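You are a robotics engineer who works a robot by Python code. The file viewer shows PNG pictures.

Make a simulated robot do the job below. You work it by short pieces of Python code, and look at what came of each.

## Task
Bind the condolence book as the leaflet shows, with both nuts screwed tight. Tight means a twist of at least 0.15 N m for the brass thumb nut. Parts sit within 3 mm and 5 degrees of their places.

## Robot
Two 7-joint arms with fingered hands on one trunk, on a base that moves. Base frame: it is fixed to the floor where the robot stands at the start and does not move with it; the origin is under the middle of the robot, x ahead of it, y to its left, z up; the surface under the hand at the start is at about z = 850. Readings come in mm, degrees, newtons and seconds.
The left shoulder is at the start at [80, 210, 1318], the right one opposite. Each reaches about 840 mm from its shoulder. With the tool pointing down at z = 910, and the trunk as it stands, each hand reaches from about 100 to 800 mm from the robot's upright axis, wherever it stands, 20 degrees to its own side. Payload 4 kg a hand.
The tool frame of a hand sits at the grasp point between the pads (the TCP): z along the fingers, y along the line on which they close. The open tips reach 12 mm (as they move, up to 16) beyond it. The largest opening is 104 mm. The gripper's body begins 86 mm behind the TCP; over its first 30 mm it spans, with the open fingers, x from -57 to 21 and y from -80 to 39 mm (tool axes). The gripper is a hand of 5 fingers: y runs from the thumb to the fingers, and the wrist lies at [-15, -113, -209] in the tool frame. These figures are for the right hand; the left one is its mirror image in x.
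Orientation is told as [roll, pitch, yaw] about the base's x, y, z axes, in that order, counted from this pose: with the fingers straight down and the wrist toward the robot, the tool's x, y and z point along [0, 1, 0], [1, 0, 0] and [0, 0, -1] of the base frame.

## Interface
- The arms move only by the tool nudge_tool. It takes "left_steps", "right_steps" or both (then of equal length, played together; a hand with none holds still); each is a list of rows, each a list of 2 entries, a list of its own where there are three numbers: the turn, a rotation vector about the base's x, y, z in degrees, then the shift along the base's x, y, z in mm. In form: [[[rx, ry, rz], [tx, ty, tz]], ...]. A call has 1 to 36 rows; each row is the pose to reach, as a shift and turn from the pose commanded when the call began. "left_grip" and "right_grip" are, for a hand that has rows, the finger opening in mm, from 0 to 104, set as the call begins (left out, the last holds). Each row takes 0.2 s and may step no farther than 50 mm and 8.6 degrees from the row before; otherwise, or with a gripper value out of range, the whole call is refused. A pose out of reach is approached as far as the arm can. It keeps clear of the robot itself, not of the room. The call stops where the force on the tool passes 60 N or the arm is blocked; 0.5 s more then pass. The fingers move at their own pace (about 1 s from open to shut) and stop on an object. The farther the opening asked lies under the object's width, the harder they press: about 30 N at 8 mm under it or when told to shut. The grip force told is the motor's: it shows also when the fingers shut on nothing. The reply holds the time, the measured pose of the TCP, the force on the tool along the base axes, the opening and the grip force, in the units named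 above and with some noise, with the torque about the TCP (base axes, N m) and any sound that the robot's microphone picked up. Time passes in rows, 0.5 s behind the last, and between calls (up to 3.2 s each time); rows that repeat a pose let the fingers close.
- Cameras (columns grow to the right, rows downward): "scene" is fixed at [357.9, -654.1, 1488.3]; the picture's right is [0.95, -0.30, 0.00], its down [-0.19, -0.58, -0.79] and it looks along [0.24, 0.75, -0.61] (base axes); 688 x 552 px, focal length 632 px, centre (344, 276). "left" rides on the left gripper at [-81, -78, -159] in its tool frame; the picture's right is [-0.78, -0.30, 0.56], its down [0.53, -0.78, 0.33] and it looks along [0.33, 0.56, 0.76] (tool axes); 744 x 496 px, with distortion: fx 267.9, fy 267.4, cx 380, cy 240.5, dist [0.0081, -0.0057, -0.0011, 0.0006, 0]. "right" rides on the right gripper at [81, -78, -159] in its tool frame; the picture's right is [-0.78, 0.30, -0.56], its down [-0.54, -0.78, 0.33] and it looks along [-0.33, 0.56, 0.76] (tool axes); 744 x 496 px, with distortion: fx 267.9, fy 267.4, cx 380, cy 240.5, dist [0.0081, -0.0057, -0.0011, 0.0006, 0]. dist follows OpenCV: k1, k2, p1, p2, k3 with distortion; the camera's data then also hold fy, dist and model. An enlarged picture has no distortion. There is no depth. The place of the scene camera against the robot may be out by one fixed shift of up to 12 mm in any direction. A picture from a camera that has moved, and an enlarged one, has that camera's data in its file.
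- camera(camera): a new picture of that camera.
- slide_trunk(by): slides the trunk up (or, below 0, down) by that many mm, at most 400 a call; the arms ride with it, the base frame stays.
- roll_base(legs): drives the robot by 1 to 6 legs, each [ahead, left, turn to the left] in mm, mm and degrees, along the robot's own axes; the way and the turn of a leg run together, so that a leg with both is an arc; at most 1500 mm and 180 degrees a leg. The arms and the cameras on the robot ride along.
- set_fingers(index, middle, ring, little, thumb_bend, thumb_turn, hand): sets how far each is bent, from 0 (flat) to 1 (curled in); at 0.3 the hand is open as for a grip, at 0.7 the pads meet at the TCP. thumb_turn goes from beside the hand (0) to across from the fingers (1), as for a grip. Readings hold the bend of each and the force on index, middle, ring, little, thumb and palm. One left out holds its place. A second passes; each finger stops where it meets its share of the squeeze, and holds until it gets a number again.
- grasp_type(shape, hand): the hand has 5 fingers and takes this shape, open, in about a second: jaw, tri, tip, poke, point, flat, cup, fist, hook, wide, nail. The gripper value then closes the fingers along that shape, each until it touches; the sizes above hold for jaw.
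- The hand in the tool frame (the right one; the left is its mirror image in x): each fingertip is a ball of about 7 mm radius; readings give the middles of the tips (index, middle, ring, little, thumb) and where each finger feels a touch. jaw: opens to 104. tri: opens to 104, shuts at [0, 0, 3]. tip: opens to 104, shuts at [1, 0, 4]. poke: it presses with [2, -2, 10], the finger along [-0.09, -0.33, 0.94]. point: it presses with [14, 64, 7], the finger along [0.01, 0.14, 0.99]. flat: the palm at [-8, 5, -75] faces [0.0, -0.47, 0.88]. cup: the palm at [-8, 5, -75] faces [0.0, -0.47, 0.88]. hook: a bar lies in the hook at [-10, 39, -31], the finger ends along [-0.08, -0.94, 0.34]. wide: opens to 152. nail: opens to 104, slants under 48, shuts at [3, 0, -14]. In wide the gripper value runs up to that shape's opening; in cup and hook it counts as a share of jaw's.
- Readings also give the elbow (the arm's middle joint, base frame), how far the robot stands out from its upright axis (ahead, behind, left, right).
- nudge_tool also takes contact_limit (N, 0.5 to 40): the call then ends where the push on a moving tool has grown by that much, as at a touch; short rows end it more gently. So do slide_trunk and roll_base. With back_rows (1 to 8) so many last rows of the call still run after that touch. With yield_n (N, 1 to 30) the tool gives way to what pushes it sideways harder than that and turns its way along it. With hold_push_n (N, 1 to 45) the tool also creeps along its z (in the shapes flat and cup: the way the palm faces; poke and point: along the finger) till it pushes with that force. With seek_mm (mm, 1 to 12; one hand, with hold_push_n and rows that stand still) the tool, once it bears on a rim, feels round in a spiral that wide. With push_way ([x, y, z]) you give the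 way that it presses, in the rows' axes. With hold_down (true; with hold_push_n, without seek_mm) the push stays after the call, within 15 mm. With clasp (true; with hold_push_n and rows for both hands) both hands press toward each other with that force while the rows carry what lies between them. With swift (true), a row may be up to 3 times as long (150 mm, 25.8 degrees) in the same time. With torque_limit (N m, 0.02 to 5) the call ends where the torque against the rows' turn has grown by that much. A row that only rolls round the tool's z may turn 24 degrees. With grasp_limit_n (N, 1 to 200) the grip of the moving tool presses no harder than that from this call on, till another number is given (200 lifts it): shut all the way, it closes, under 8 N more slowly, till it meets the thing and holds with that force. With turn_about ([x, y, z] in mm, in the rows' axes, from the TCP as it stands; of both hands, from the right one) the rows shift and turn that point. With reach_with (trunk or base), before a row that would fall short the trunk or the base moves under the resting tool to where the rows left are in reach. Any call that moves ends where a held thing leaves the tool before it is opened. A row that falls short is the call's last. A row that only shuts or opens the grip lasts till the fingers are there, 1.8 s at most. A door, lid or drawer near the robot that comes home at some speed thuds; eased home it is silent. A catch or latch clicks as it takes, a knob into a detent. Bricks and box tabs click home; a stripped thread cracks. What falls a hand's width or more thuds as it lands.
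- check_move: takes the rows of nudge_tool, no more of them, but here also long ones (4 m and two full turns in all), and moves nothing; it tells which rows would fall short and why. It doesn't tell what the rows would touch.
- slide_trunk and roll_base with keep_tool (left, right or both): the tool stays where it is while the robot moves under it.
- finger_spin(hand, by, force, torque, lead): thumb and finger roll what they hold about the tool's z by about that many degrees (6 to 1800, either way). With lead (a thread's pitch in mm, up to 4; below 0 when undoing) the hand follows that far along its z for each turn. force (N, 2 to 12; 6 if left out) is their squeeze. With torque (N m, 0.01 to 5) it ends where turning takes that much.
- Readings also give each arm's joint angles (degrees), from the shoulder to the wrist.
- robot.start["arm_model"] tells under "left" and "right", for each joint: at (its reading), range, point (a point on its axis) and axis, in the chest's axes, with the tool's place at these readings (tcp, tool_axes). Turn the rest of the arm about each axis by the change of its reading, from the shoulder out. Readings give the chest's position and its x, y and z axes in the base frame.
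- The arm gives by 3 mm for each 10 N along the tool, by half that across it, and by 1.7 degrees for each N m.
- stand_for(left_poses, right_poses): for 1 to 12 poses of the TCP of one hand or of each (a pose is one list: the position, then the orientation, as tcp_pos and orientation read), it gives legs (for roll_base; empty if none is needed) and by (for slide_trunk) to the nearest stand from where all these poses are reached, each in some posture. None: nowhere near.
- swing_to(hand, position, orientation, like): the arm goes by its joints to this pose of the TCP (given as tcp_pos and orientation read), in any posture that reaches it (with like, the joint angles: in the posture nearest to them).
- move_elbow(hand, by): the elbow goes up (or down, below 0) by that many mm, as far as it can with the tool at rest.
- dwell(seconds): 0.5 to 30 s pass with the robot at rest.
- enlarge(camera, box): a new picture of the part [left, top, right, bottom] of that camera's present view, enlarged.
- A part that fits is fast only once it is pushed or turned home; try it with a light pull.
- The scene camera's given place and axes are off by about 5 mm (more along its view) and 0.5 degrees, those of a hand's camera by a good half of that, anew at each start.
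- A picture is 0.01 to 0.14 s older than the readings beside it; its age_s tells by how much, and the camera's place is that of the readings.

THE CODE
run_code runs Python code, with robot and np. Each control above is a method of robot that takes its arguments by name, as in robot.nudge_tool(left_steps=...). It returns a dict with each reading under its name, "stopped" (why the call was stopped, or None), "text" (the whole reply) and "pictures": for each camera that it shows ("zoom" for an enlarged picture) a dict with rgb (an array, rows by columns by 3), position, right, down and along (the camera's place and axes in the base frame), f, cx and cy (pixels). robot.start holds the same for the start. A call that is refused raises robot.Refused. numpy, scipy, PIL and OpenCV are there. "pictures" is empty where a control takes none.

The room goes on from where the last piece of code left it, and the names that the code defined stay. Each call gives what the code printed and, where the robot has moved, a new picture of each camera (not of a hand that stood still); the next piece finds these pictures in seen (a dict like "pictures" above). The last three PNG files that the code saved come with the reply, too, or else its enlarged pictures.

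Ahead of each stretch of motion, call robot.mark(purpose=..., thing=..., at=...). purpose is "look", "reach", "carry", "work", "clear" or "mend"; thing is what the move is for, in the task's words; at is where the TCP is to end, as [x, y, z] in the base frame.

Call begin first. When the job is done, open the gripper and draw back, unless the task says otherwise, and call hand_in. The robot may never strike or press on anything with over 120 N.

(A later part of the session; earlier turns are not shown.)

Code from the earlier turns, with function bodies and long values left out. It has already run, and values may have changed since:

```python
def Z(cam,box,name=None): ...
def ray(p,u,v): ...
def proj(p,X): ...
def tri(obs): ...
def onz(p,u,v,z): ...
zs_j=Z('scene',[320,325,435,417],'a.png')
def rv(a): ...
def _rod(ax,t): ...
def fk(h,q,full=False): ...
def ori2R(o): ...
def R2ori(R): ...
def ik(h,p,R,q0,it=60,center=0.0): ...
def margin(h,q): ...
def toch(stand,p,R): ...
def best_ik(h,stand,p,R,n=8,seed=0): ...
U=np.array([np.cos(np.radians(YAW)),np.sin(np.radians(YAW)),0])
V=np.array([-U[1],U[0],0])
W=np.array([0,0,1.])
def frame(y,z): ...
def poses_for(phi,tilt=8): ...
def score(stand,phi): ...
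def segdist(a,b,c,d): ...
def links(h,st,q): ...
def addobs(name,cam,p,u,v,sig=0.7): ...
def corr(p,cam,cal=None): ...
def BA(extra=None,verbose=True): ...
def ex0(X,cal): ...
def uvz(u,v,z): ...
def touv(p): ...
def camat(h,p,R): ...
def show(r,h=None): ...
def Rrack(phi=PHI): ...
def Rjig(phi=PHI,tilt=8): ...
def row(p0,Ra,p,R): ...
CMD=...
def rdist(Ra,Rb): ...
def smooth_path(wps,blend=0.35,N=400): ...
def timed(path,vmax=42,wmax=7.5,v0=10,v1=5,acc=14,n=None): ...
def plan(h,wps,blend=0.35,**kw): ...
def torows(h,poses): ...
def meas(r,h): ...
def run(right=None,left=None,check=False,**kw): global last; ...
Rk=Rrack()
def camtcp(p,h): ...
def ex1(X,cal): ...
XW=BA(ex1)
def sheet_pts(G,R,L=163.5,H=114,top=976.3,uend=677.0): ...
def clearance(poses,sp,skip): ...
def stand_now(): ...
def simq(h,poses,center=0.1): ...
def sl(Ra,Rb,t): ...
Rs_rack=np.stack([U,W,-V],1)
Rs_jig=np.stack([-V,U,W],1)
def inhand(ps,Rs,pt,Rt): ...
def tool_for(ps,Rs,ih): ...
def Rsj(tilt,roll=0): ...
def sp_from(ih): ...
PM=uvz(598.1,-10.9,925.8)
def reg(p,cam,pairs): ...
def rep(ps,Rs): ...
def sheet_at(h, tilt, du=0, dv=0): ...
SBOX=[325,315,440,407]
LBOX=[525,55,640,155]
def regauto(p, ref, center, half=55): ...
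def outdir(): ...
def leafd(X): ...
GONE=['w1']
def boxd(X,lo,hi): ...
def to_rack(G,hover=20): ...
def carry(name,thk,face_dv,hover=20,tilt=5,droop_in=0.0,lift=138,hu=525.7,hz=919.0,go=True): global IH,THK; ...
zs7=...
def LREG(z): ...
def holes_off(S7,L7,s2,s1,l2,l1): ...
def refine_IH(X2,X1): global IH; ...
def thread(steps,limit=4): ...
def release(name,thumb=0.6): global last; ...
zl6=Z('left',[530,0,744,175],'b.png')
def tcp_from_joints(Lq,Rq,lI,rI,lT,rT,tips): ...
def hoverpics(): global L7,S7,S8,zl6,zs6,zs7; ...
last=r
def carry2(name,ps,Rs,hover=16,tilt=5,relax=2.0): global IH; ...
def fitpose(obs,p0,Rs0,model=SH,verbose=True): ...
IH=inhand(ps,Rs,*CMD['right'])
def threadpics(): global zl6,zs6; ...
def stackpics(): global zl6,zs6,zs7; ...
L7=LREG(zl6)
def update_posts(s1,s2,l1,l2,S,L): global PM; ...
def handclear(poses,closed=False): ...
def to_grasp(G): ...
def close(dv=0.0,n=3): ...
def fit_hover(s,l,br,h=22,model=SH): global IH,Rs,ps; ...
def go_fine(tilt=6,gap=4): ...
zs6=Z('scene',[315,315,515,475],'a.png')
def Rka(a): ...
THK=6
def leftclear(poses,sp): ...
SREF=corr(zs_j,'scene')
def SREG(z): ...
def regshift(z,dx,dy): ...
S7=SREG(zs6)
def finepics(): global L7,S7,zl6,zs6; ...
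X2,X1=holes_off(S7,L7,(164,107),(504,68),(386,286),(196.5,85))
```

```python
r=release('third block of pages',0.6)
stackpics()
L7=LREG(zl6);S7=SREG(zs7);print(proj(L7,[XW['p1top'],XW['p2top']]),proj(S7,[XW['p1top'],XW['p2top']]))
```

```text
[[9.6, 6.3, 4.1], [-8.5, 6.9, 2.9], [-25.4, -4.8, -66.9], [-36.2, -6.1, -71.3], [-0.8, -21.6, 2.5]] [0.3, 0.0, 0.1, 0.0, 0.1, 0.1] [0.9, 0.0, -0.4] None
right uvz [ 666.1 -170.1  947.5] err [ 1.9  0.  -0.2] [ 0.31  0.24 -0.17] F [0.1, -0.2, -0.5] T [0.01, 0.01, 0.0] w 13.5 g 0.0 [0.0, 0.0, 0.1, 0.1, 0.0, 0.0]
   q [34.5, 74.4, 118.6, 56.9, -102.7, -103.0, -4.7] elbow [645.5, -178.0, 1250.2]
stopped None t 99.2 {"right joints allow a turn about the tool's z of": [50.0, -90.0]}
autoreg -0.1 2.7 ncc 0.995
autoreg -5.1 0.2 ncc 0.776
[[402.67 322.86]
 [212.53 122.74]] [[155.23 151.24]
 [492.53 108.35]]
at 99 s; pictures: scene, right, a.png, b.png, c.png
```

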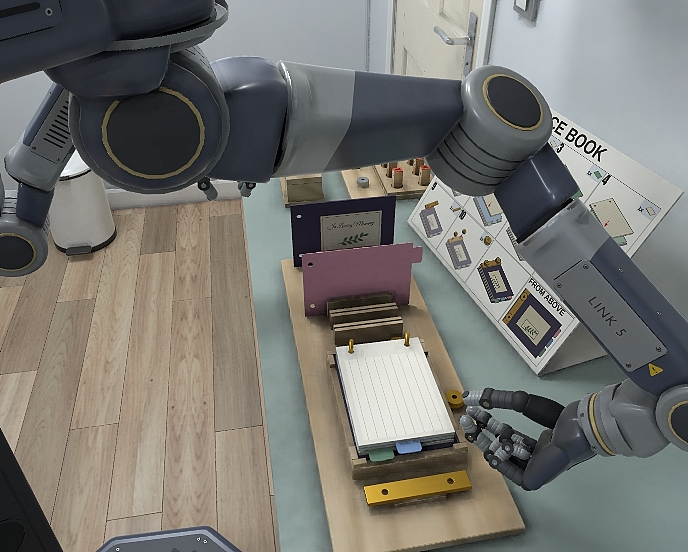

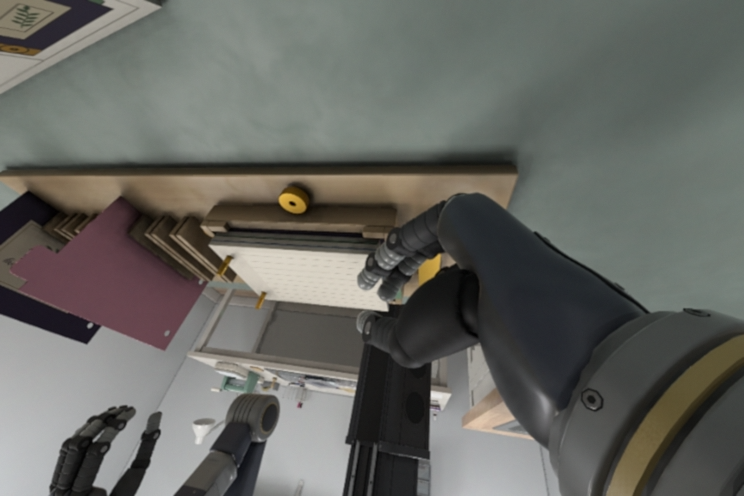

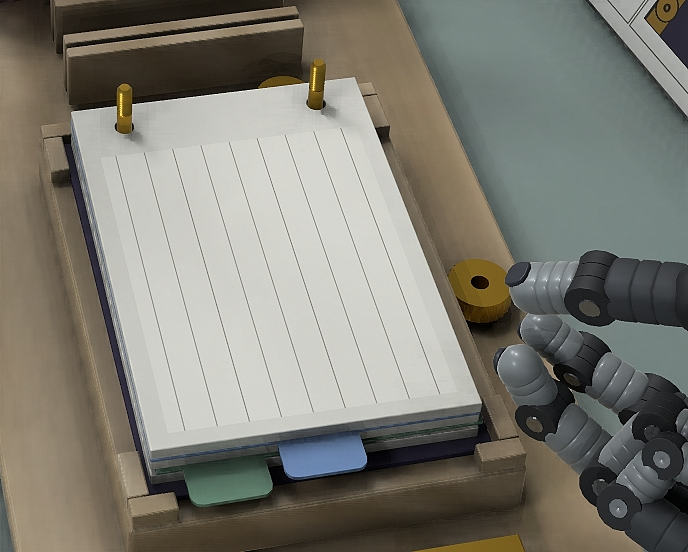

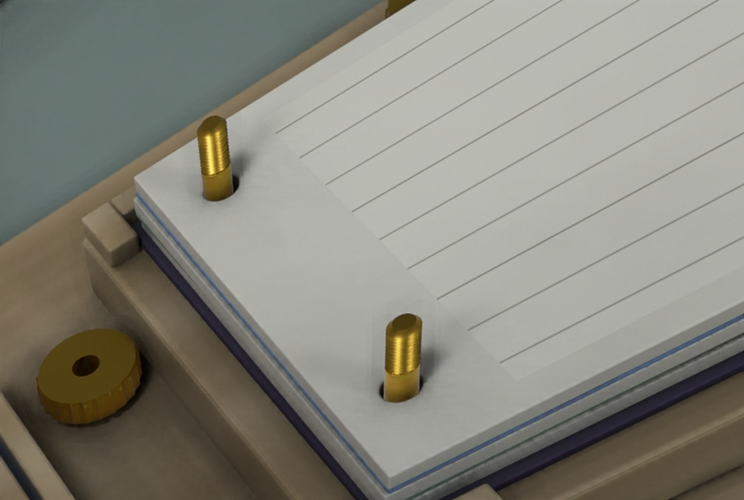

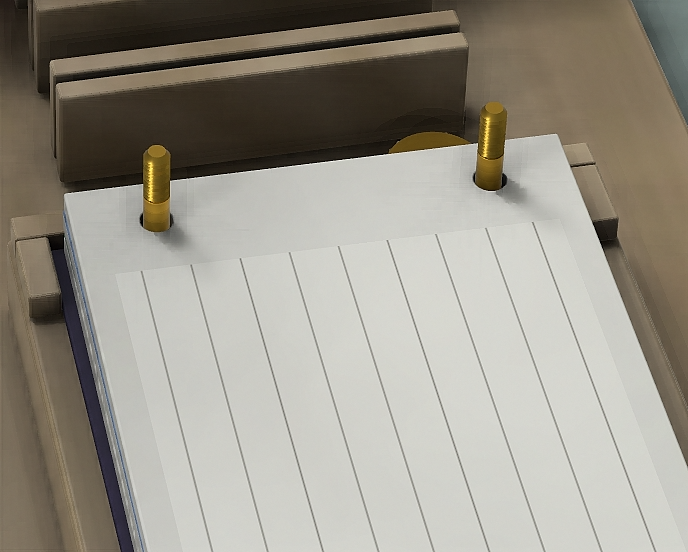

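```python
update_posts((157,151),(494,108.5),(404.5,322),(213,122),S7,L7)
STACK=908.2
zs4=Z('scene',[280,185,440,313],'a.png');zl4=Z('left',[335,90,475,260],'b.png')
```

```text
p1top [559.52 -11.29 925.96] [ 0.18 -0.22  0.1 ] [0.25, 0.25]
p2top [636.02 -10.96 926.16] [ 0.25 -0.12 -0.01] [0.1, 0.1]
at 99 s; pictures: a.png, b.png
```

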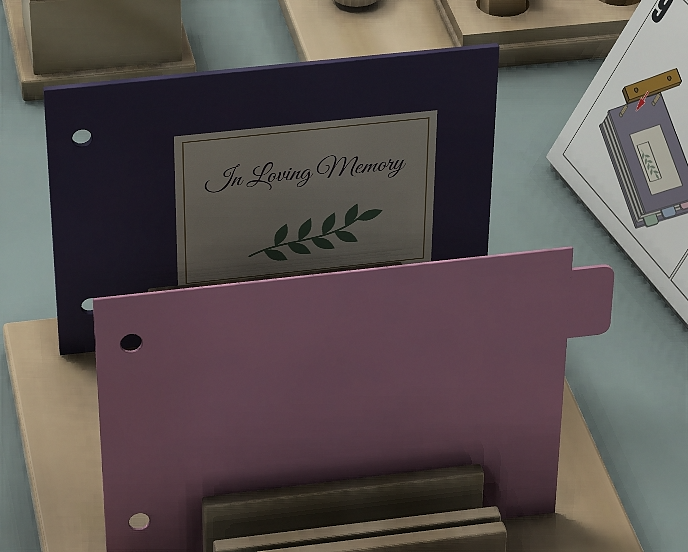

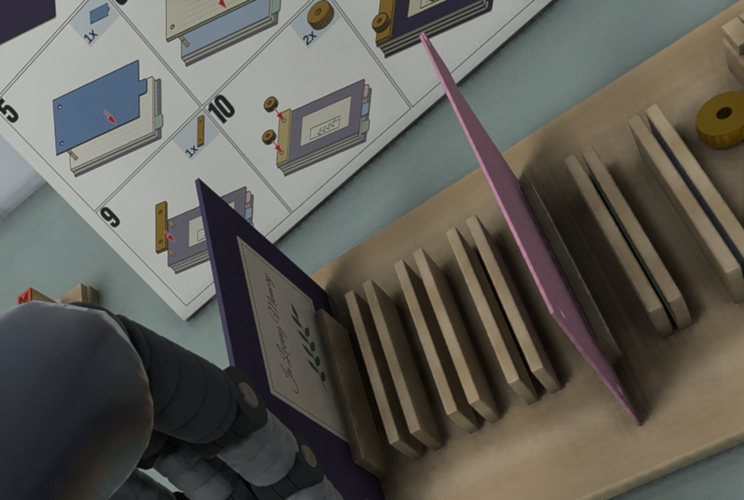

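```python
Sq=corr(zs4,'scene')
print('pinkTR',touv(onz(Sq,573,247,976.2)),'pinkTL',touv(onz(Sq,93,297,976.2)),'covTR',touv(onz(Sq,499,44,981.6)),'covTL',touv(onz(Sq,44,87,981.6)))
def onv(p,u,v,vv):
    o,d=ray(p,u,v);return o+d*(vv-o@V)/(d@V)
print('cov holes',touv(onv(Sq,82,136,247.6)),touv(onv(Sq,88,304,247.3)),'BL',touv(onv(Sq,60,355,247.2)),'pink holes',touv(onv(Sq,131,342,120.5)),touv(onv(Sq,139,521,119.3)))
CMD['right']=(CMD['right'][0]+U*1.2,CMD['right'][1])
G6=uvz(663.3,121,966.8)
pp=to_grasp(G6)
print(handclear(pp))
c=run(right=pp,check=True)
if 'every row' in c['text']:
    robot.mark(purpose='reach',thing='pink divider',at=G6.tolist())
    r=run(right=pp,right_grip=24)
    print(r['right_fingertips'])
    zl4=Z('left',[380,70,470,170],'a.png');zr4=Z('right',[300,210,460,390],'b.png')
```

```text
pinkTR [675.89 124.57 976.2 ] pinkTL [511.88 123.7  976.2 ] covTR [681.44 252.1  981.6 ] covTL [510.01 250.54 981.6 ]
cov holes [522.79 247.6  960.98] [522.02 247.3  884.85] BL [510.08 247.2  861.85] pink holes [523.59 120.5  958.55] [523.99 119.3  881.27]
[(273, 29, 157), (272, 41, 160), (266, 50, 158), (253, 53, 150), (239, 58, 144), (222, 64, 140), (206, 70, 131), (188, 76, 123), (171, 82, 120), (155, 88, 114), (140, 88, 105), (124, 88, 100), (104, 88, 94), (84, 92, 90), (64, 102, 86), (47, 110, 79), (36, 119, 75), (28, 130, 72), (22, 135, 68), (7, 118, 64), (2, 103, 62), (2, 93, 61), (2, 88, 61)]
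23 rows every row is in reach
right fingertips at the last pose, as now bent (base frame): [[665.0, 37.0, 970.0], [679.0, 36.0, 958.0], [734.0, 18.0, 1001.0], [745.0, 15.0, 997.0], [670.0, 10.0, 963.0]]
right uvz [663.6 120.5 967.7] err [ 0.3 -0.5  0.9] [ 0.03  0.2  -0.3 ] F [0.2, -0.6, -0.2] T [-0.02, 0.02, 0.03] w 23.5 g 0.1 [0.1, 0.0, 0.0, 0.0, 0.0, 0.0]
   q [-2.0, 85.0, 130.9, 60.6, -78.5, -96.9, -96.3] elbow [586.6, -8.1, 1311.2]
stopped None t 104.2 {"right joints allow a turn about the tool's z of": [170.0, -40.0]}
[[8.6, 19.2, 4.4], [-8.5, 18.7, 4.0], [-25.1, -7.1, -55.9], [-35.7, -8.1, -61.9], [0.2, -19.8, 3.2]]
at 104 s; pictures: scene, right, a.png, b.png
```

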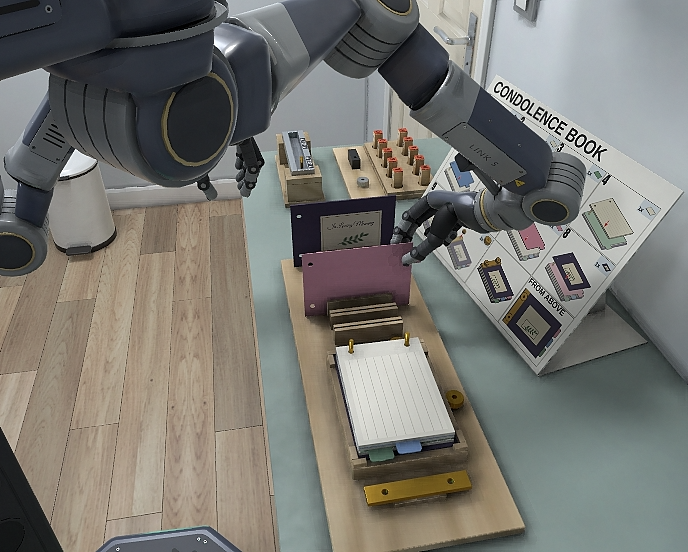

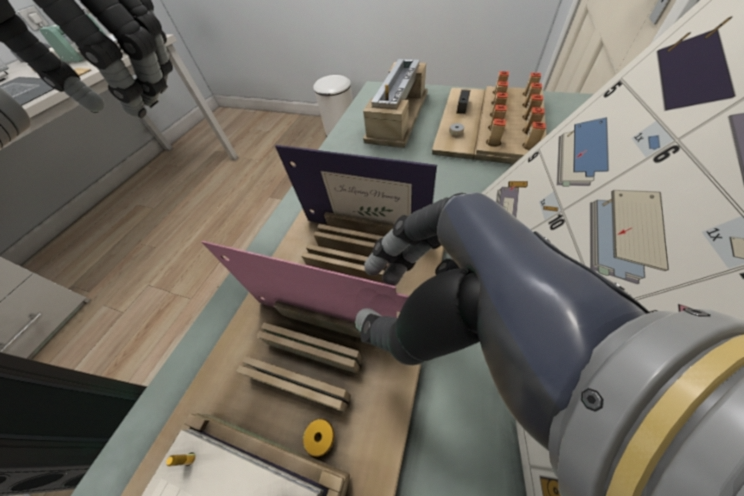

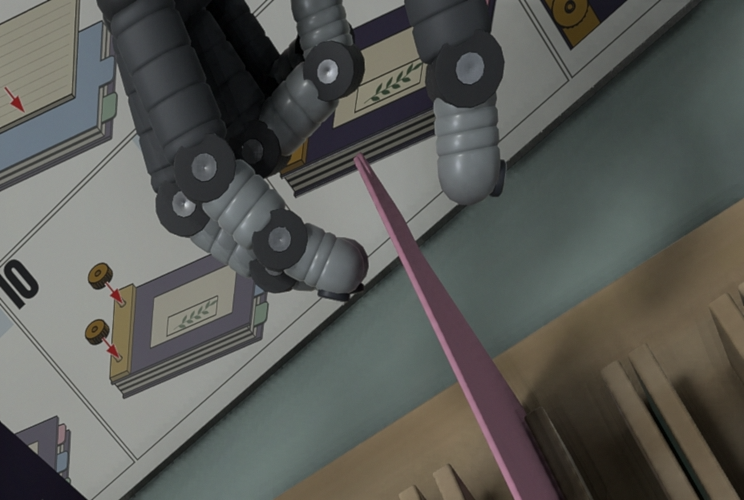

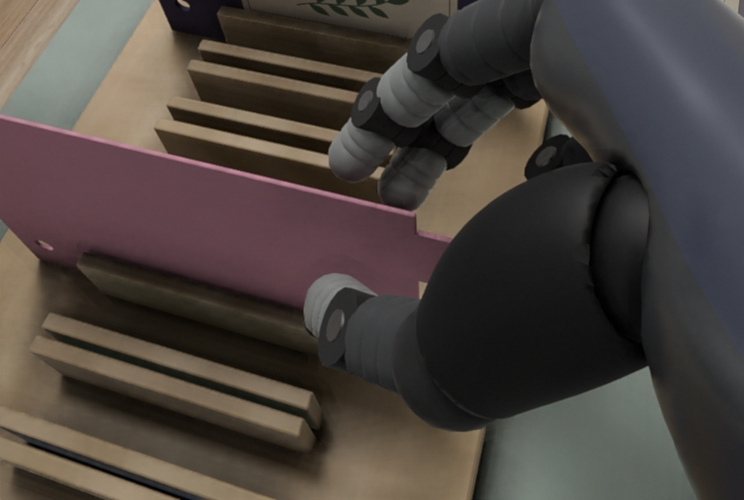

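```python
def lowclear(poses,sp):
    out=[]
    for p,R in poses:
        X=touv(p+sp@R.T);out.append(round(min(boxd(X,(540,45,860),(640,260,893)).min(),boxd(X,(556,-15,860),(640,-7,927)).min(),boxd(X,(538,-177,860),(660,4,STACK)).min())))
    return out
def carry3(name,thk,face_dv,hover=20,tilt=6,droop_in=0.0,hu=524.0,hz=919.3):
    global IH,THK
    THK=thk;G=CMD['right'][0]
    ps=uvz(hu,touv(G)[1]+face_dv,hz);Rs=Rs_rack
    Rd=rv(V*np.radians(-droop_in));ps=G+Rd@(ps-G);Rs=Rd@Rs
    IH=inhand(ps,Rs,*CMD['right'])
    pt,Rt=tool_for(*sheet_at(THK+hover,tilt),IH);v=touv(G)[1]
    wps=[(G+W*40,Rk),(G+W*82,Rk),(uvz(660,v+(touv(pt)[1]-v)*0.47,1068),sl(Rk,Rt,0.45)),(pt+uvz(3,19,48),sl(Rk,Rt,0.9)),(pt+W*16,Rt),(pt,Rt)]
    pp=plan('right',wps,blend=0.55,v0=8,acc=10,wmax=7.8)
    sp=sp_from(IH)
    print('rack',[c[0] for c in clearance(pp,sp,GONE+[name])] if name!='cov' else '','low',lowclear(pp,sp),'left',min(leftclear(pp,sp)),'hand',np.min(handclear(pp)[3:],axis=0))
    return pp
ok=close(0.3)
if ok:
    pp=carry3('pink',2,-1.9,hover=20,droop_in=-0.3)
    c=run(right=pp,check=True)
    if 'every row' in c['text']:
        robot.mark(purpose='carry',thing='pink divider',at=(pp[-1][0]-W*15).tolist())
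        r=run(right=pp);GONE.append('pink');hoverpics();print(r['right_fingertips'])
```

```text
right uvz [663.8 120.4 967.9] err [ 0.5 -0.9  1.1] [ 0.13  0.18 -0.3 ] F [0.7, 0.2, 0.0] T [0.06, 0.0, 0.01] w 0.0 g 29.8 [14.1, 13.2, 0.0, 0.0, 26.9, 0.0]
   q [-2.0, 85.1, 130.9, 60.7, -78.5, -96.9, -96.3] elbow [586.6, -8.1, 1311.2]
stopped None t 105.9 {'left_mean force': [0.1, -0.02, -0.08], 'right_mean force': [0.17, -0.02, 0.01], 'right_touch': [[8.9, -0.5, 3.5], [-7.8, -0.3, 3.2], None, None, [-0.1, -1.7, 2.0]], "right joints allow a turn about the tool's z of": [170.0, -40.0]}
[[8.9, 3.5, 4.3], [-8.1, 3.2, 3.1], [-24.9, -6.9, -59.6], [-35.5, -7.0, -66.1], [0.1, -7.3, 1.9]]
rack [124, 124, 124, 132, 142, 153, 163, 173, 182, 190, 197, 200, 201, 201, 202, 206, 213, 223, 232, 240, 245, 245] low [0, 2, 32, 55, 58, 62, 46, 37, 43, 58, 71, 76, 77, 78, 80, 82, 83, 75, 60, 44, 27, 18] left 74 hand [ 56  18 102]
22 rows every row is in reach
right fingertips at the last pose, as now bent (base frame): [[623.0, -226.0, 956.0], [611.0, -239.0, 958.0], [644.0, -296.0, 973.0], [638.0, -308.0, 975.0], [618.0, -233.0, 967.0]]
right uvz [ 646.  -150.9  960.7] err [ 0.8 -1.1 -0. ] [ 0.01  0.08 -0.  ] F [-0.4, 0.5, 0.0] T [-0.03, -0.01, 0.02] w 0.0 g 29.8 [14.0, 13.3, 0.0, 0.0, 27.2, 0.0]
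   q [30.0, 74.7, 119.3, 61.6, -102.9, -104.8, -8.9] elbow [643.0, -157.3, 1253.0]
stopped None t 111.0 {'right_touch': [[8.2, -1.0, 4.2], [-9.1, -0.6, 3.5], None, None, [-0.3, -2.5, 1.7]], "right joints allow a turn about the tool's z of": [50.0, -80.0]}
autoreg -0.4 2.3 ncc 0.993
[[8.9, 3.5, 4.3], [-8.9, 2.9, 2.2], [-25.0, -4.2, -66.2], [-36.8, -5.6, -70.9], [0.1, -7.3, 1.9]]
at 111 s; pictures: scene, right, a.png, b.png, c.png
```

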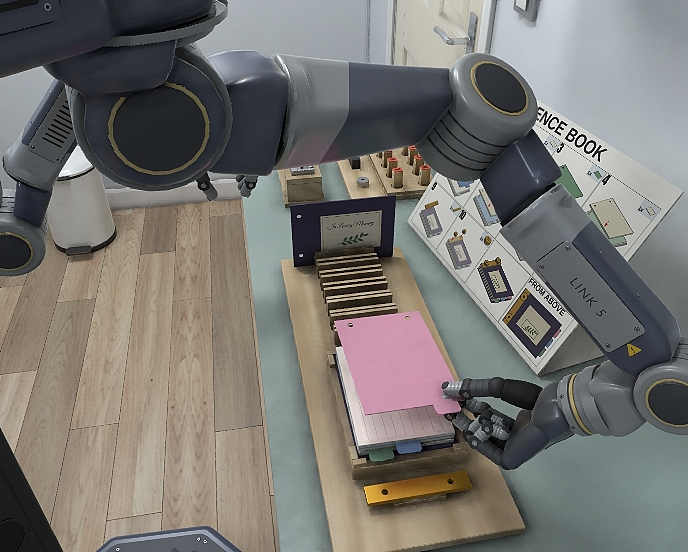

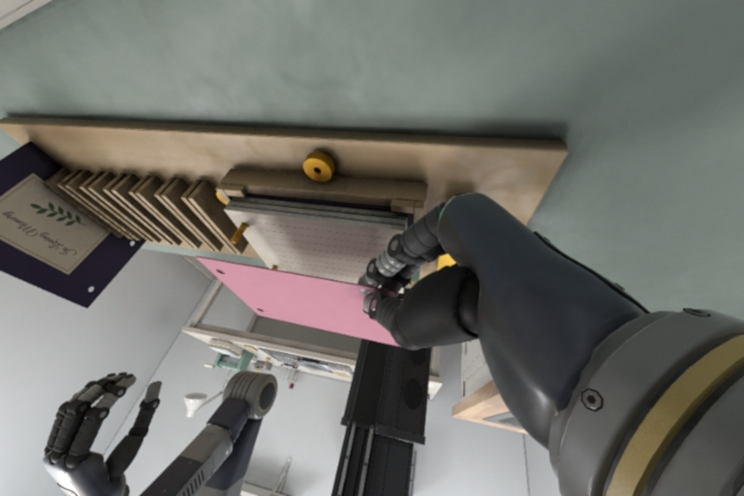

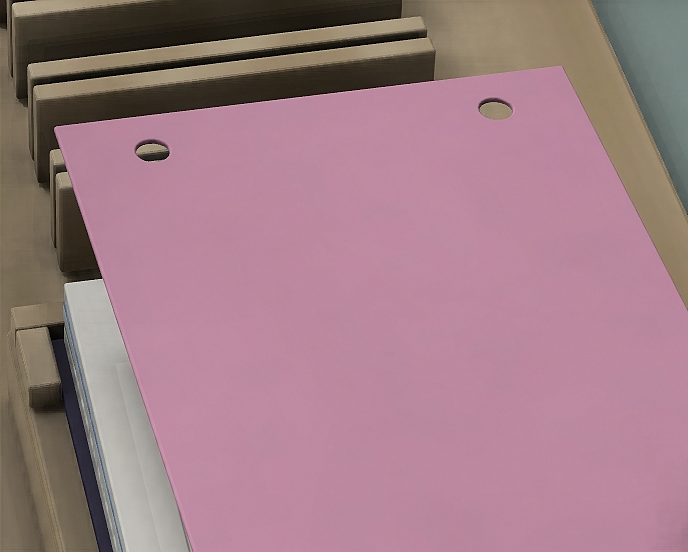

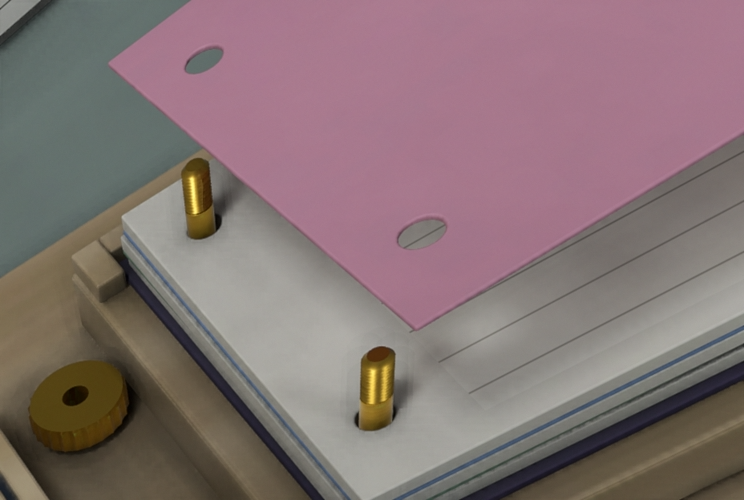

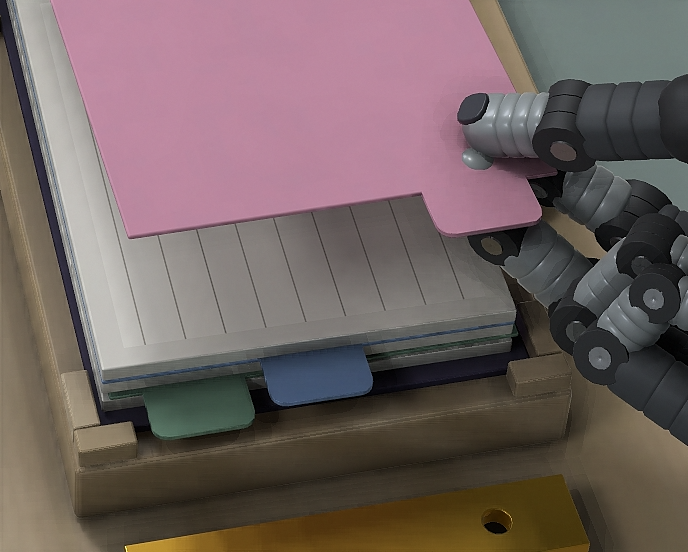

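```python
S7=SREG(zs6);S8=regshift(zs7,-5,0)
fit_hover(dict(H2=(152.5,150),H1=(495.5,108.5),BL=(54,127),TL=(562,66)),dict(H2=(422,232.5),H1=(204,59.5),BL=(416,327),TL=(108,63)),(128,235))
go_fine(8)
```

```text
autoreg -5.1 0.2 ncc 0.768
resid ['-H2[-0.5, 0.9]', '-H1[-0.3, 0.6]', '-BL[0.3, -0.7]', '-TL[-1.9, -0.4]', '-H2[-0.4, -0.5]', '-H1[1.1, -0.7]', '-BL[-1.9, 0.4]', '-TL[1.2, -0.2]', '-BR[1.8, 0.1]']
holes mid [595.37 -15.46 956.69] rel posts [-2.4  -4.33 30.63] rot vs flat (u,v,z) [-2.5   1.74  2.27]
H1 bottom rel post tip [-2.51 -3.1  27.34]
H2 bottom rel post tip [-2.42 -5.75 29.93]
[ 642.26 -145.97  950.57] tool y [ 0.03 -0.2  -0.98] [(378, 10, 138)]
least gap 3.908089359877067
right uvz [ 642.6 -146.1  947.9] err [ 0.3 -0.2 -2.7] [-0.07  0.17 -0.07] F [0.1, 0.1, 0.3] T [-0.04, 0.02, 0.0] w 0.0 g 29.8 [14.1, 13.3, 0.0, 0.1, 27.2, 0.0]
   q [26.6, 75.9, 119.9, 67.1, -102.1, -99.8, -6.8] elbow [644.7, -137.5, 1258.7]
stopped None t 112.1 {'right_touch': [[7.4, -0.5, 3.6], [-8.9, -0.9, 3.0], None, None, [-0.1, -2.4, 1.7]], "right joints allow a turn about the tool's z of": [60.0, -90.0]}
autoreg -0.7 1.1 ncc 0.993
autoreg -5.1 0.1 ncc 0.747
at 112 s; pictures: scene, right, a.png, b.png
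```

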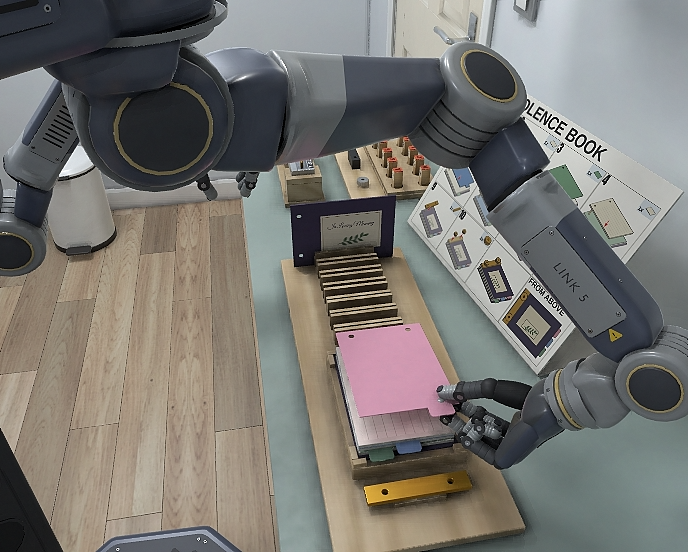

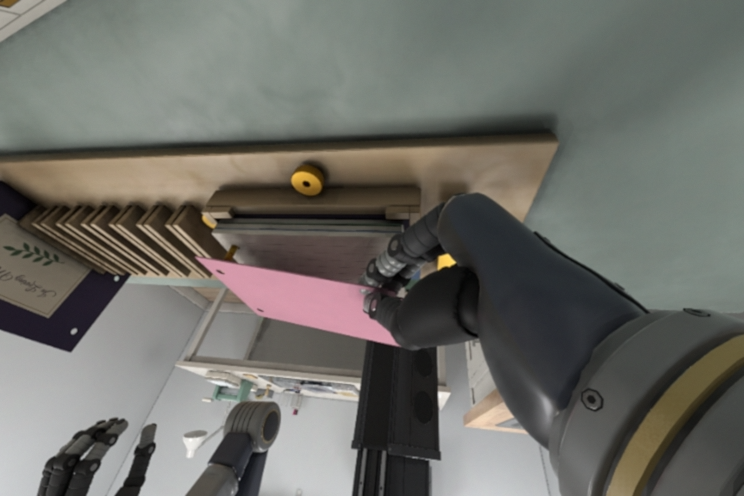

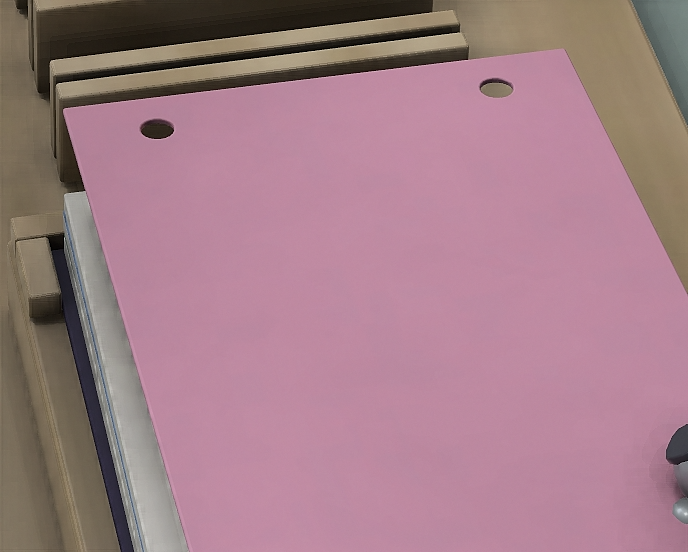

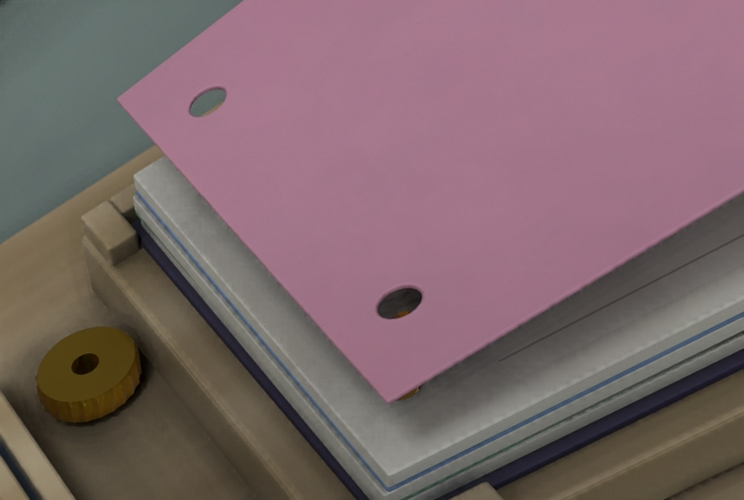

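```python
X2,X1=holes_off(S7,L7,(157,129),(496.5,88),(399.5,302),(208,101.5))
refine_IH(X2,X1)
r=thread([(4,8),(1.5,8),(-1,8.6),(-4,9.7),(-7,10.9),(-10,12)])
threadpics()
```

```text
p1top [0.17 0.77 5.93] [0.13, 0.13]
p2top [0.28 0.4  5.71] [0.12, 0.12]
axis fix deg [ 0.    0.01 -0.03]
[[642.1, -146.4, 948.8], [642.1, -146.4, 946.3], [642.1, -146.2, 945.2], [642.1, -145.8, 944.8], [642.1, -145.2, 944.6], [642.1, -144.7, 944.1]] [(378, 3, 130)]
right uvz [ 642.4 -144.7  944. ] err [ 0.3 -0.  -0.1] [ 0.11  0.08 -0.24] F [0.4, 0.0, -1.0] T [-0.02, 0.01, 0.01] w 0.0 g 29.7 [14.0, 13.5, 0.0, 0.0, 27.3, 0.1]
   q [24.0, 75.6, 118.9, 68.6, -101.5, -97.9, -4.4] elbow [639.5, -128.0, 1254.7]
stopped None t 113.8 {'right_touch': [[7.9, -2.5, 3.1], [-9.0, -1.7, 2.9], None, None, [-0.2, -3.1, 1.8]], "right joints allow a turn about the tool's z of": [60.0, -100.0]}
at 114 s; pictures: scene, right, a.png, b.png
```

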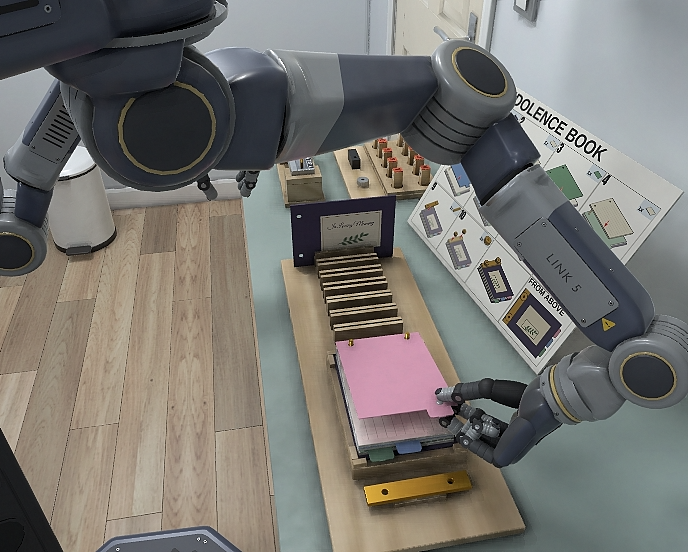

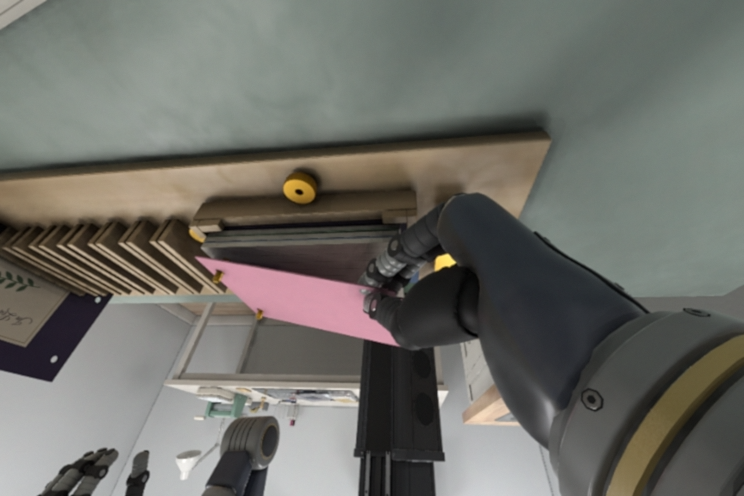

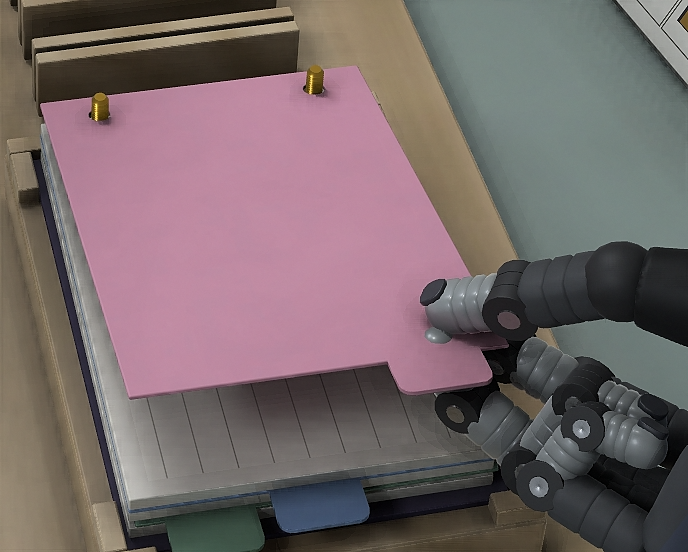

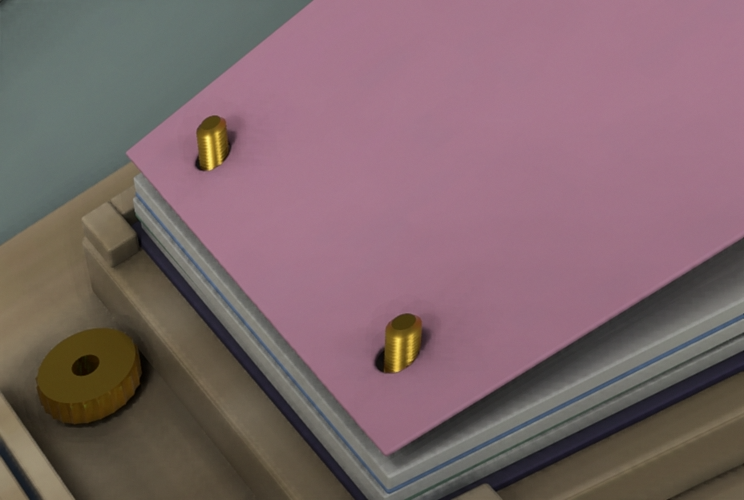

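```python
def release(name,thumb=0.6,far=34):
    global last
    p,R=CMD['right'];o=outdir()
    robot.mark(purpose='clear',thing=name,at=(p+o*far+W*8).tolist())
    r=robot.set_fingers(thumb_bend=thumb,hand='right');last=r
    print(r['right_fingertips'],r['right_finger forces'],r['right_contact_force'],r['stopped'])
    pp=[(p+o*far*f+W*z,R) for f,z in ((0.12,1),(0.3,1.5),(0.52,2),(0.76,3),(1,6))]
    return run(right=pp)
r=release('pink divider',0.61,far=42)
stackpics()
L7=LREG(zl6);S7=SREG(zs7);print(proj(L7,[XW['p1top'],XW['p2top']]),proj(S7,[XW['p1top'],XW['p2top']]))
```

```text
[[7.6, 2.4, 4.0], [-8.9, 2.9, 2.2], [-25.0, -4.2, -66.2], [-36.0, -6.2, -71.0], [-1.4, -18.7, 2.8]] [0.1, 0.1, 0.0, 0.0, 0.0, 0.0] [0.3, -0.5, 0.0] None
right uvz [ 672.6 -172.4  951.2] err [-1.3 -0.3  1.1] [ 0.01  0.13 -0.25] F [0.6, -0.2, 0.3] T [0.0, 0.01, 0.04] w 8.0 g 0.0 [0.0, 0.1, 0.0, 0.0, 0.0, 0.0]
   q [31.0, 74.9, 115.3, 58.4, -102.4, -101.4, -1.1] elbow [644.4, -156.8, 1251.6]
stopped None t 116.3 {"right joints allow a turn about the tool's z of": [40.0, -90.0]}
autoreg -0.6 2.7 ncc 0.992
autoreg -5.1 0.1 ncc 0.771
[[402.84 321.34]
 [212.   121.87]] [[156.26 151.45]
 [493.78 108.57]]
at 116 s; pictures: scene, right, a.png, b.png, c.png
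```

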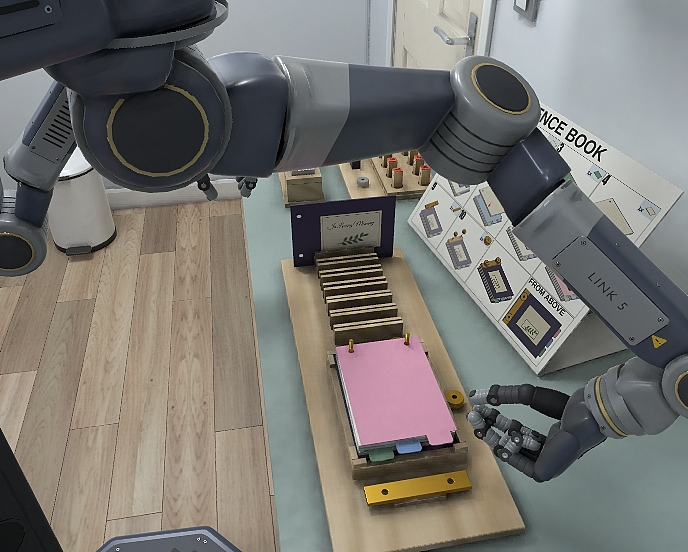

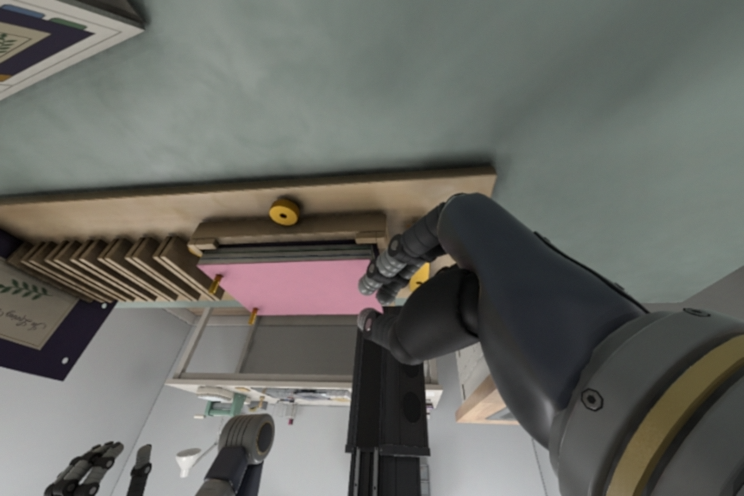

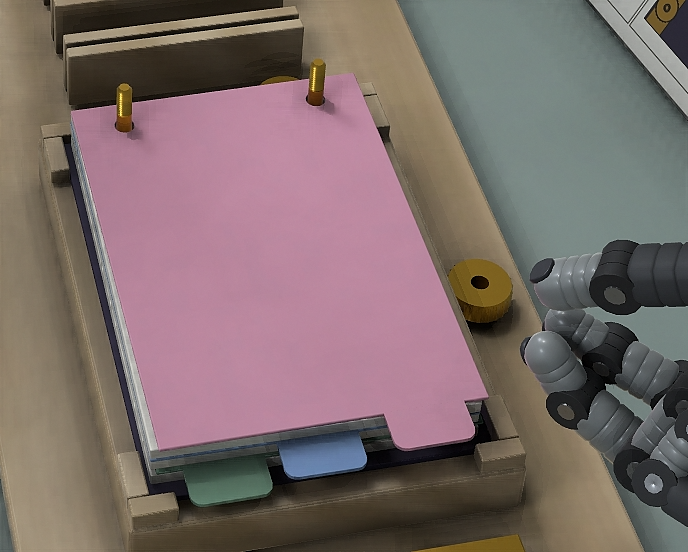

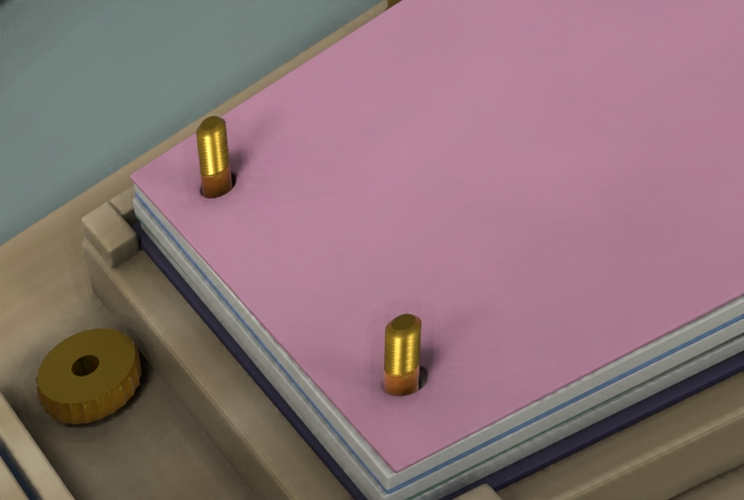

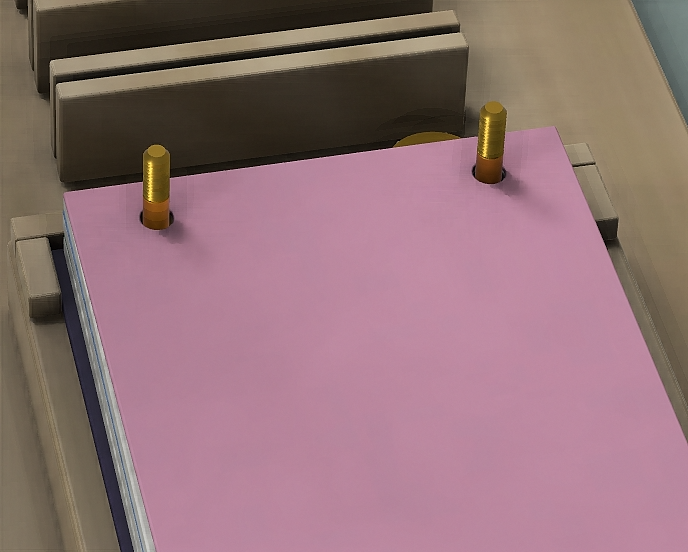

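```python
THK=2
S8=regshift(zs6,-3.5,0)
ps,Rs=fitpose([(None,S8,'BL',71,110),(None,S8,'TL',353,73),(None,S8,'BR',159,449),(None,S8,'TR',487,397),(None,L7,'TL',131,176),(None,L7,'BL',396,471)],PM-W*16,Rs_jig);rep(ps,Rs)
STACK=910.0
G7=uvz(668.5,249.3,972.2)
pp=to_grasp(G7)
print(handclear(pp),simq('right',pp)[-1])
c=run(right=pp,check=True)
if 'every row' in c['text']:
    robot.mark(purpose='reach',thing='front cover',at=G7.tolist())
    r=run(right=pp,right_grip=24)
    print(r['right_fingertips'])
    zl4=Z('left',[325,105,415,205],'a.png');zr4=Z('right',[300,210,460,390],'b.png')
```

```text
resid ['-BL[-0.7, 0.4]', '-TL[-0.8, -0.2]', '-BR[0.2, 0.0]', '-TR[0.5, 0.1]', '-TL[0.7, -0.1]', '-BL[-0.8, -0.3]']
holes mid [597.22 -11.62 906.65] rel posts [ -0.55  -0.49 -19.41] rot vs flat (u,v,z) [ 0.1  -0.05  0.75]
H1 bottom rel post tip [ -0.55  -0.15 -21.48]
H2 bottom rel post tip [ -0.55  -0.82 -21.35]
[(406, 32, 147), (404, 46, 149), (395, 55, 145), (377, 58, 134), (355, 62, 126), (331, 67, 122), (307, 72, 117), (283, 77, 112), (258, 77, 109), (233, 79, 101), (210, 86, 97), (184, 98, 92), (154, 117, 84), (123, 138, 78), (95, 145, 72), (67, 145, 66), (45, 146, 59), (32, 146, 54), (23, 142, 48), (8, 124, 42), (3, 108, 40), (3, 99, 40), (3, 93, 39)] ([-9, 73, 106, 36, -47, -95, -69], 0, [548.0, 13.0, 1239.0])
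23 rows every row is in reach
right fingertips at the last pose, as now bent (base frame): [[687.0, 160.0, 974.0], [701.0, 160.0, 963.0], [756.0, 145.0, 1006.0], [768.0, 142.0, 1003.0], [692.0, 139.0, 969.0]]
right uvz [667.9 249.3 971.8] err [-0.6  0.  -0.4] [-0.14  0.42 -0.  ] F [-1.2, -0.3, 0.4] T [-0.01, 0.04, 0.03] w 23.7 g 0.0 [0.0, 0.0, 0.0, 0.0, 0.0, 0.1]
   q [-7.2, 79.5, 124.7, 37.7, -66.9, -90.3, -73.6] elbow [562.0, 11.4, 1274.1]
stopped None t 121.2 {"right joints allow a turn about the tool's z of": [130.0, -20.0]}
[[8.4, 19.1, 4.6], [-7.8, 19.3, 2.2], [-25.3, -7.4, -55.6], [-36.5, -7.6, -62.0], [0.2, -20.3, 2.9]]
at 121 s; pictures: scene, right, a.png, b.png
```

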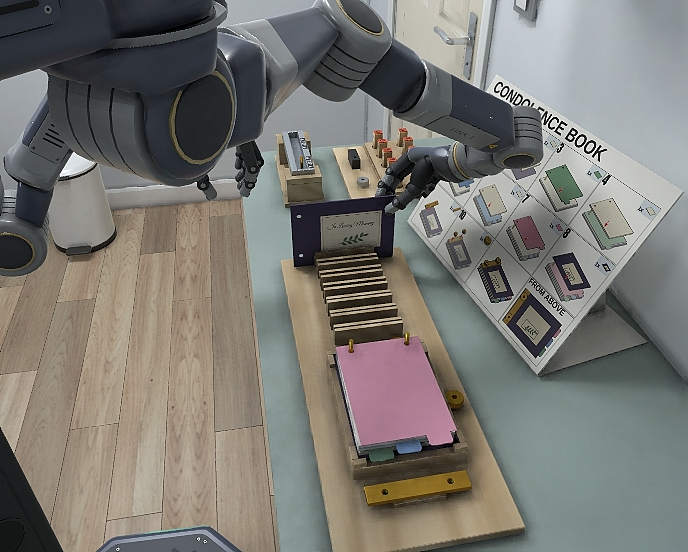

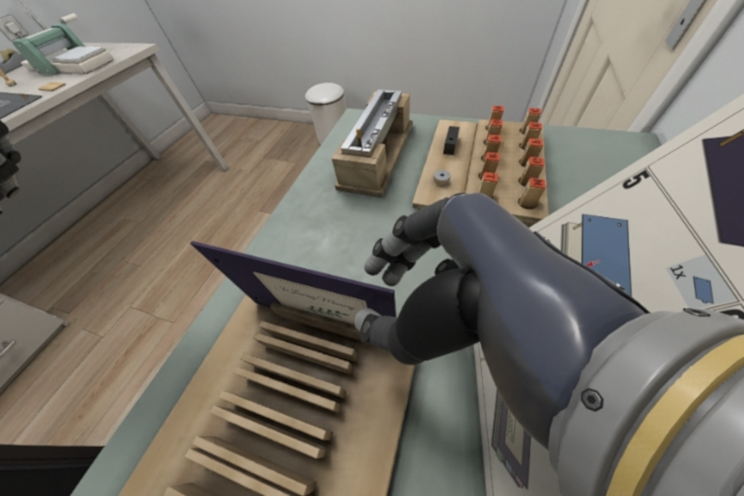

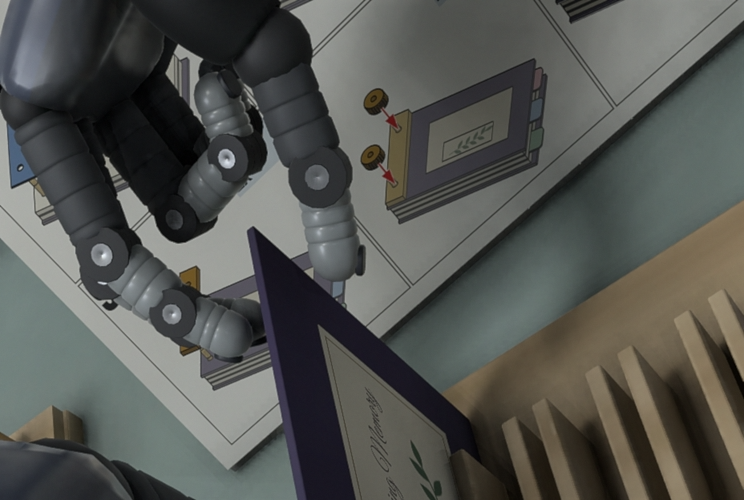

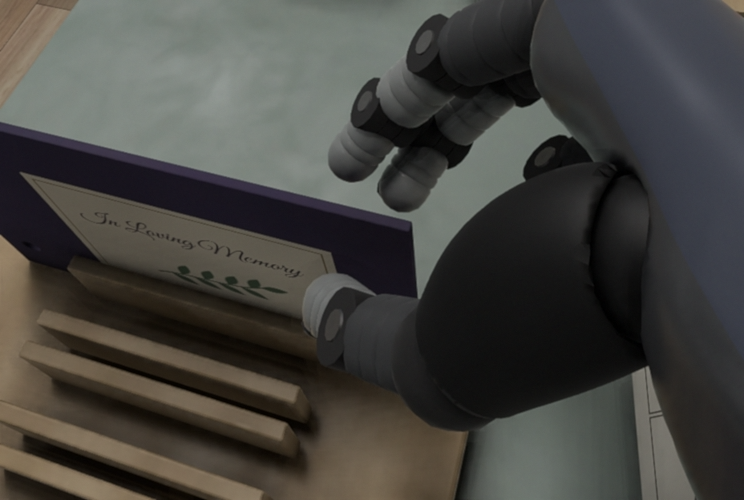

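```python
STACK=906.7
SHC=dict(H1=(0,38.25,0),H2=(0,-38.25,0),TL=(-12.6,60,0),BL=(-12.6,-60,0),TR=(158.4,60,0),BR=(158.4,-60,0))
def sp_from(ih): return np.array([ih[0]+ih[1]@np.array([a,b,-3]) for a in np.linspace(-13,164,12) for b in np.linspace(-60,60,8)])
ok=close(0.0)
if ok:
    pp=carry3('cov',3.5,-2.3,hover=25,droop_in=1.2,hu=522.5,hz=922)
    c=run(right=pp,check=True)
    if 'every row' in c['text'] and min(leftclear(pp,sp_from(IH)))>15:
        robot.mark(purpose='carry',thing='front cover',at=(pp[-1][0]-W*22).tolist())
        r=run(right=pp);GONE.append('cov');hoverpics();print(r['right_fingertips'])
```

```text
right uvz [668.2 249.3 971.7] err [-0.3 -0.  -0.5] [-0.14  0.42 -0.1 ] F [0.2, 0.6, -0.8] T [0.01, -0.02, -0.07] w 0.2 g 29.9 [17.2, 11.5, 0.1, 0.0, 28.4, 0.0]
   q [-7.2, 79.5, 124.7, 37.8, -66.9, -90.2, -73.6] elbow [562.0, 11.4, 1274.1]
stopped None t 123.1 {'left_mean force': [-0.17, 0.04, 0.04], 'right_mean force': [-0.02, -0.02, 0.07], 'right_touch': [[8.9, -0.3, 4.2], [-7.7, 0.5, 2.9], None, None, [-0.5, -2.1, 1.6]], "right joints allow a turn about the tool's z of": [130.0, -20.0]}
[[9.1, 4.4, 3.9], [-8.5, 5.5, 3.2], [-25.3, -7.5, -59.3], [-35.5, -7.5, -65.9], [-0.3, -7.9, 2.5]]
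rack  low [0, 0, 29, 54, 57, 60, 63, 68, 75, 61, 56, 58, 67, 75, 82, 87, 87, 82, 67, 50, 34, 25] left 41 hand [56 25 84]
22 rows every row is in reach
right fingertips at the last pose, as now bent (base frame): [[625.0, -234.0, 962.0], [613.0, -246.0, 962.0], [642.0, -303.0, 980.0], [638.0, -314.0, 982.0], [620.0, -240.0, 974.0]]
right uvz [ 647.9 -157.7  966.8] err [-0.1 -1.3 -0.7] [ 0.19 -0.1   0.1 ] F [-1.2, -0.1, -1.0] T [-0.02, 0.01, -0.01] w 0.2 g 30.3 [15.3, 12.7, 0.1, 0.0, 27.8, 0.0]
   q [30.6, 74.7, 117.1, 62.5, -101.4, -106.7, -9.7] elbow [642.3, -158.8, 1248.6]
stopped None t 127.9 {'right_touch': [[9.0, -0.1, 4.4], [-7.9, 0.8, 3.4], None, None, [-0.3, -2.6, 2.3]], "right joints allow a turn about the tool's z of": [50.0, -80.0]}
autoreg -0.8 2.9 ncc 0.993
[[9.1, 4.4, 3.9], [-8.5, 5.5, 3.2], [-24.8, -5.5, -66.4], [-37.5, -4.6, -69.8], [-0.3, -7.9, 2.5]]
at 128 s; pictures: scene, right, a.png, b.png, c.png
```

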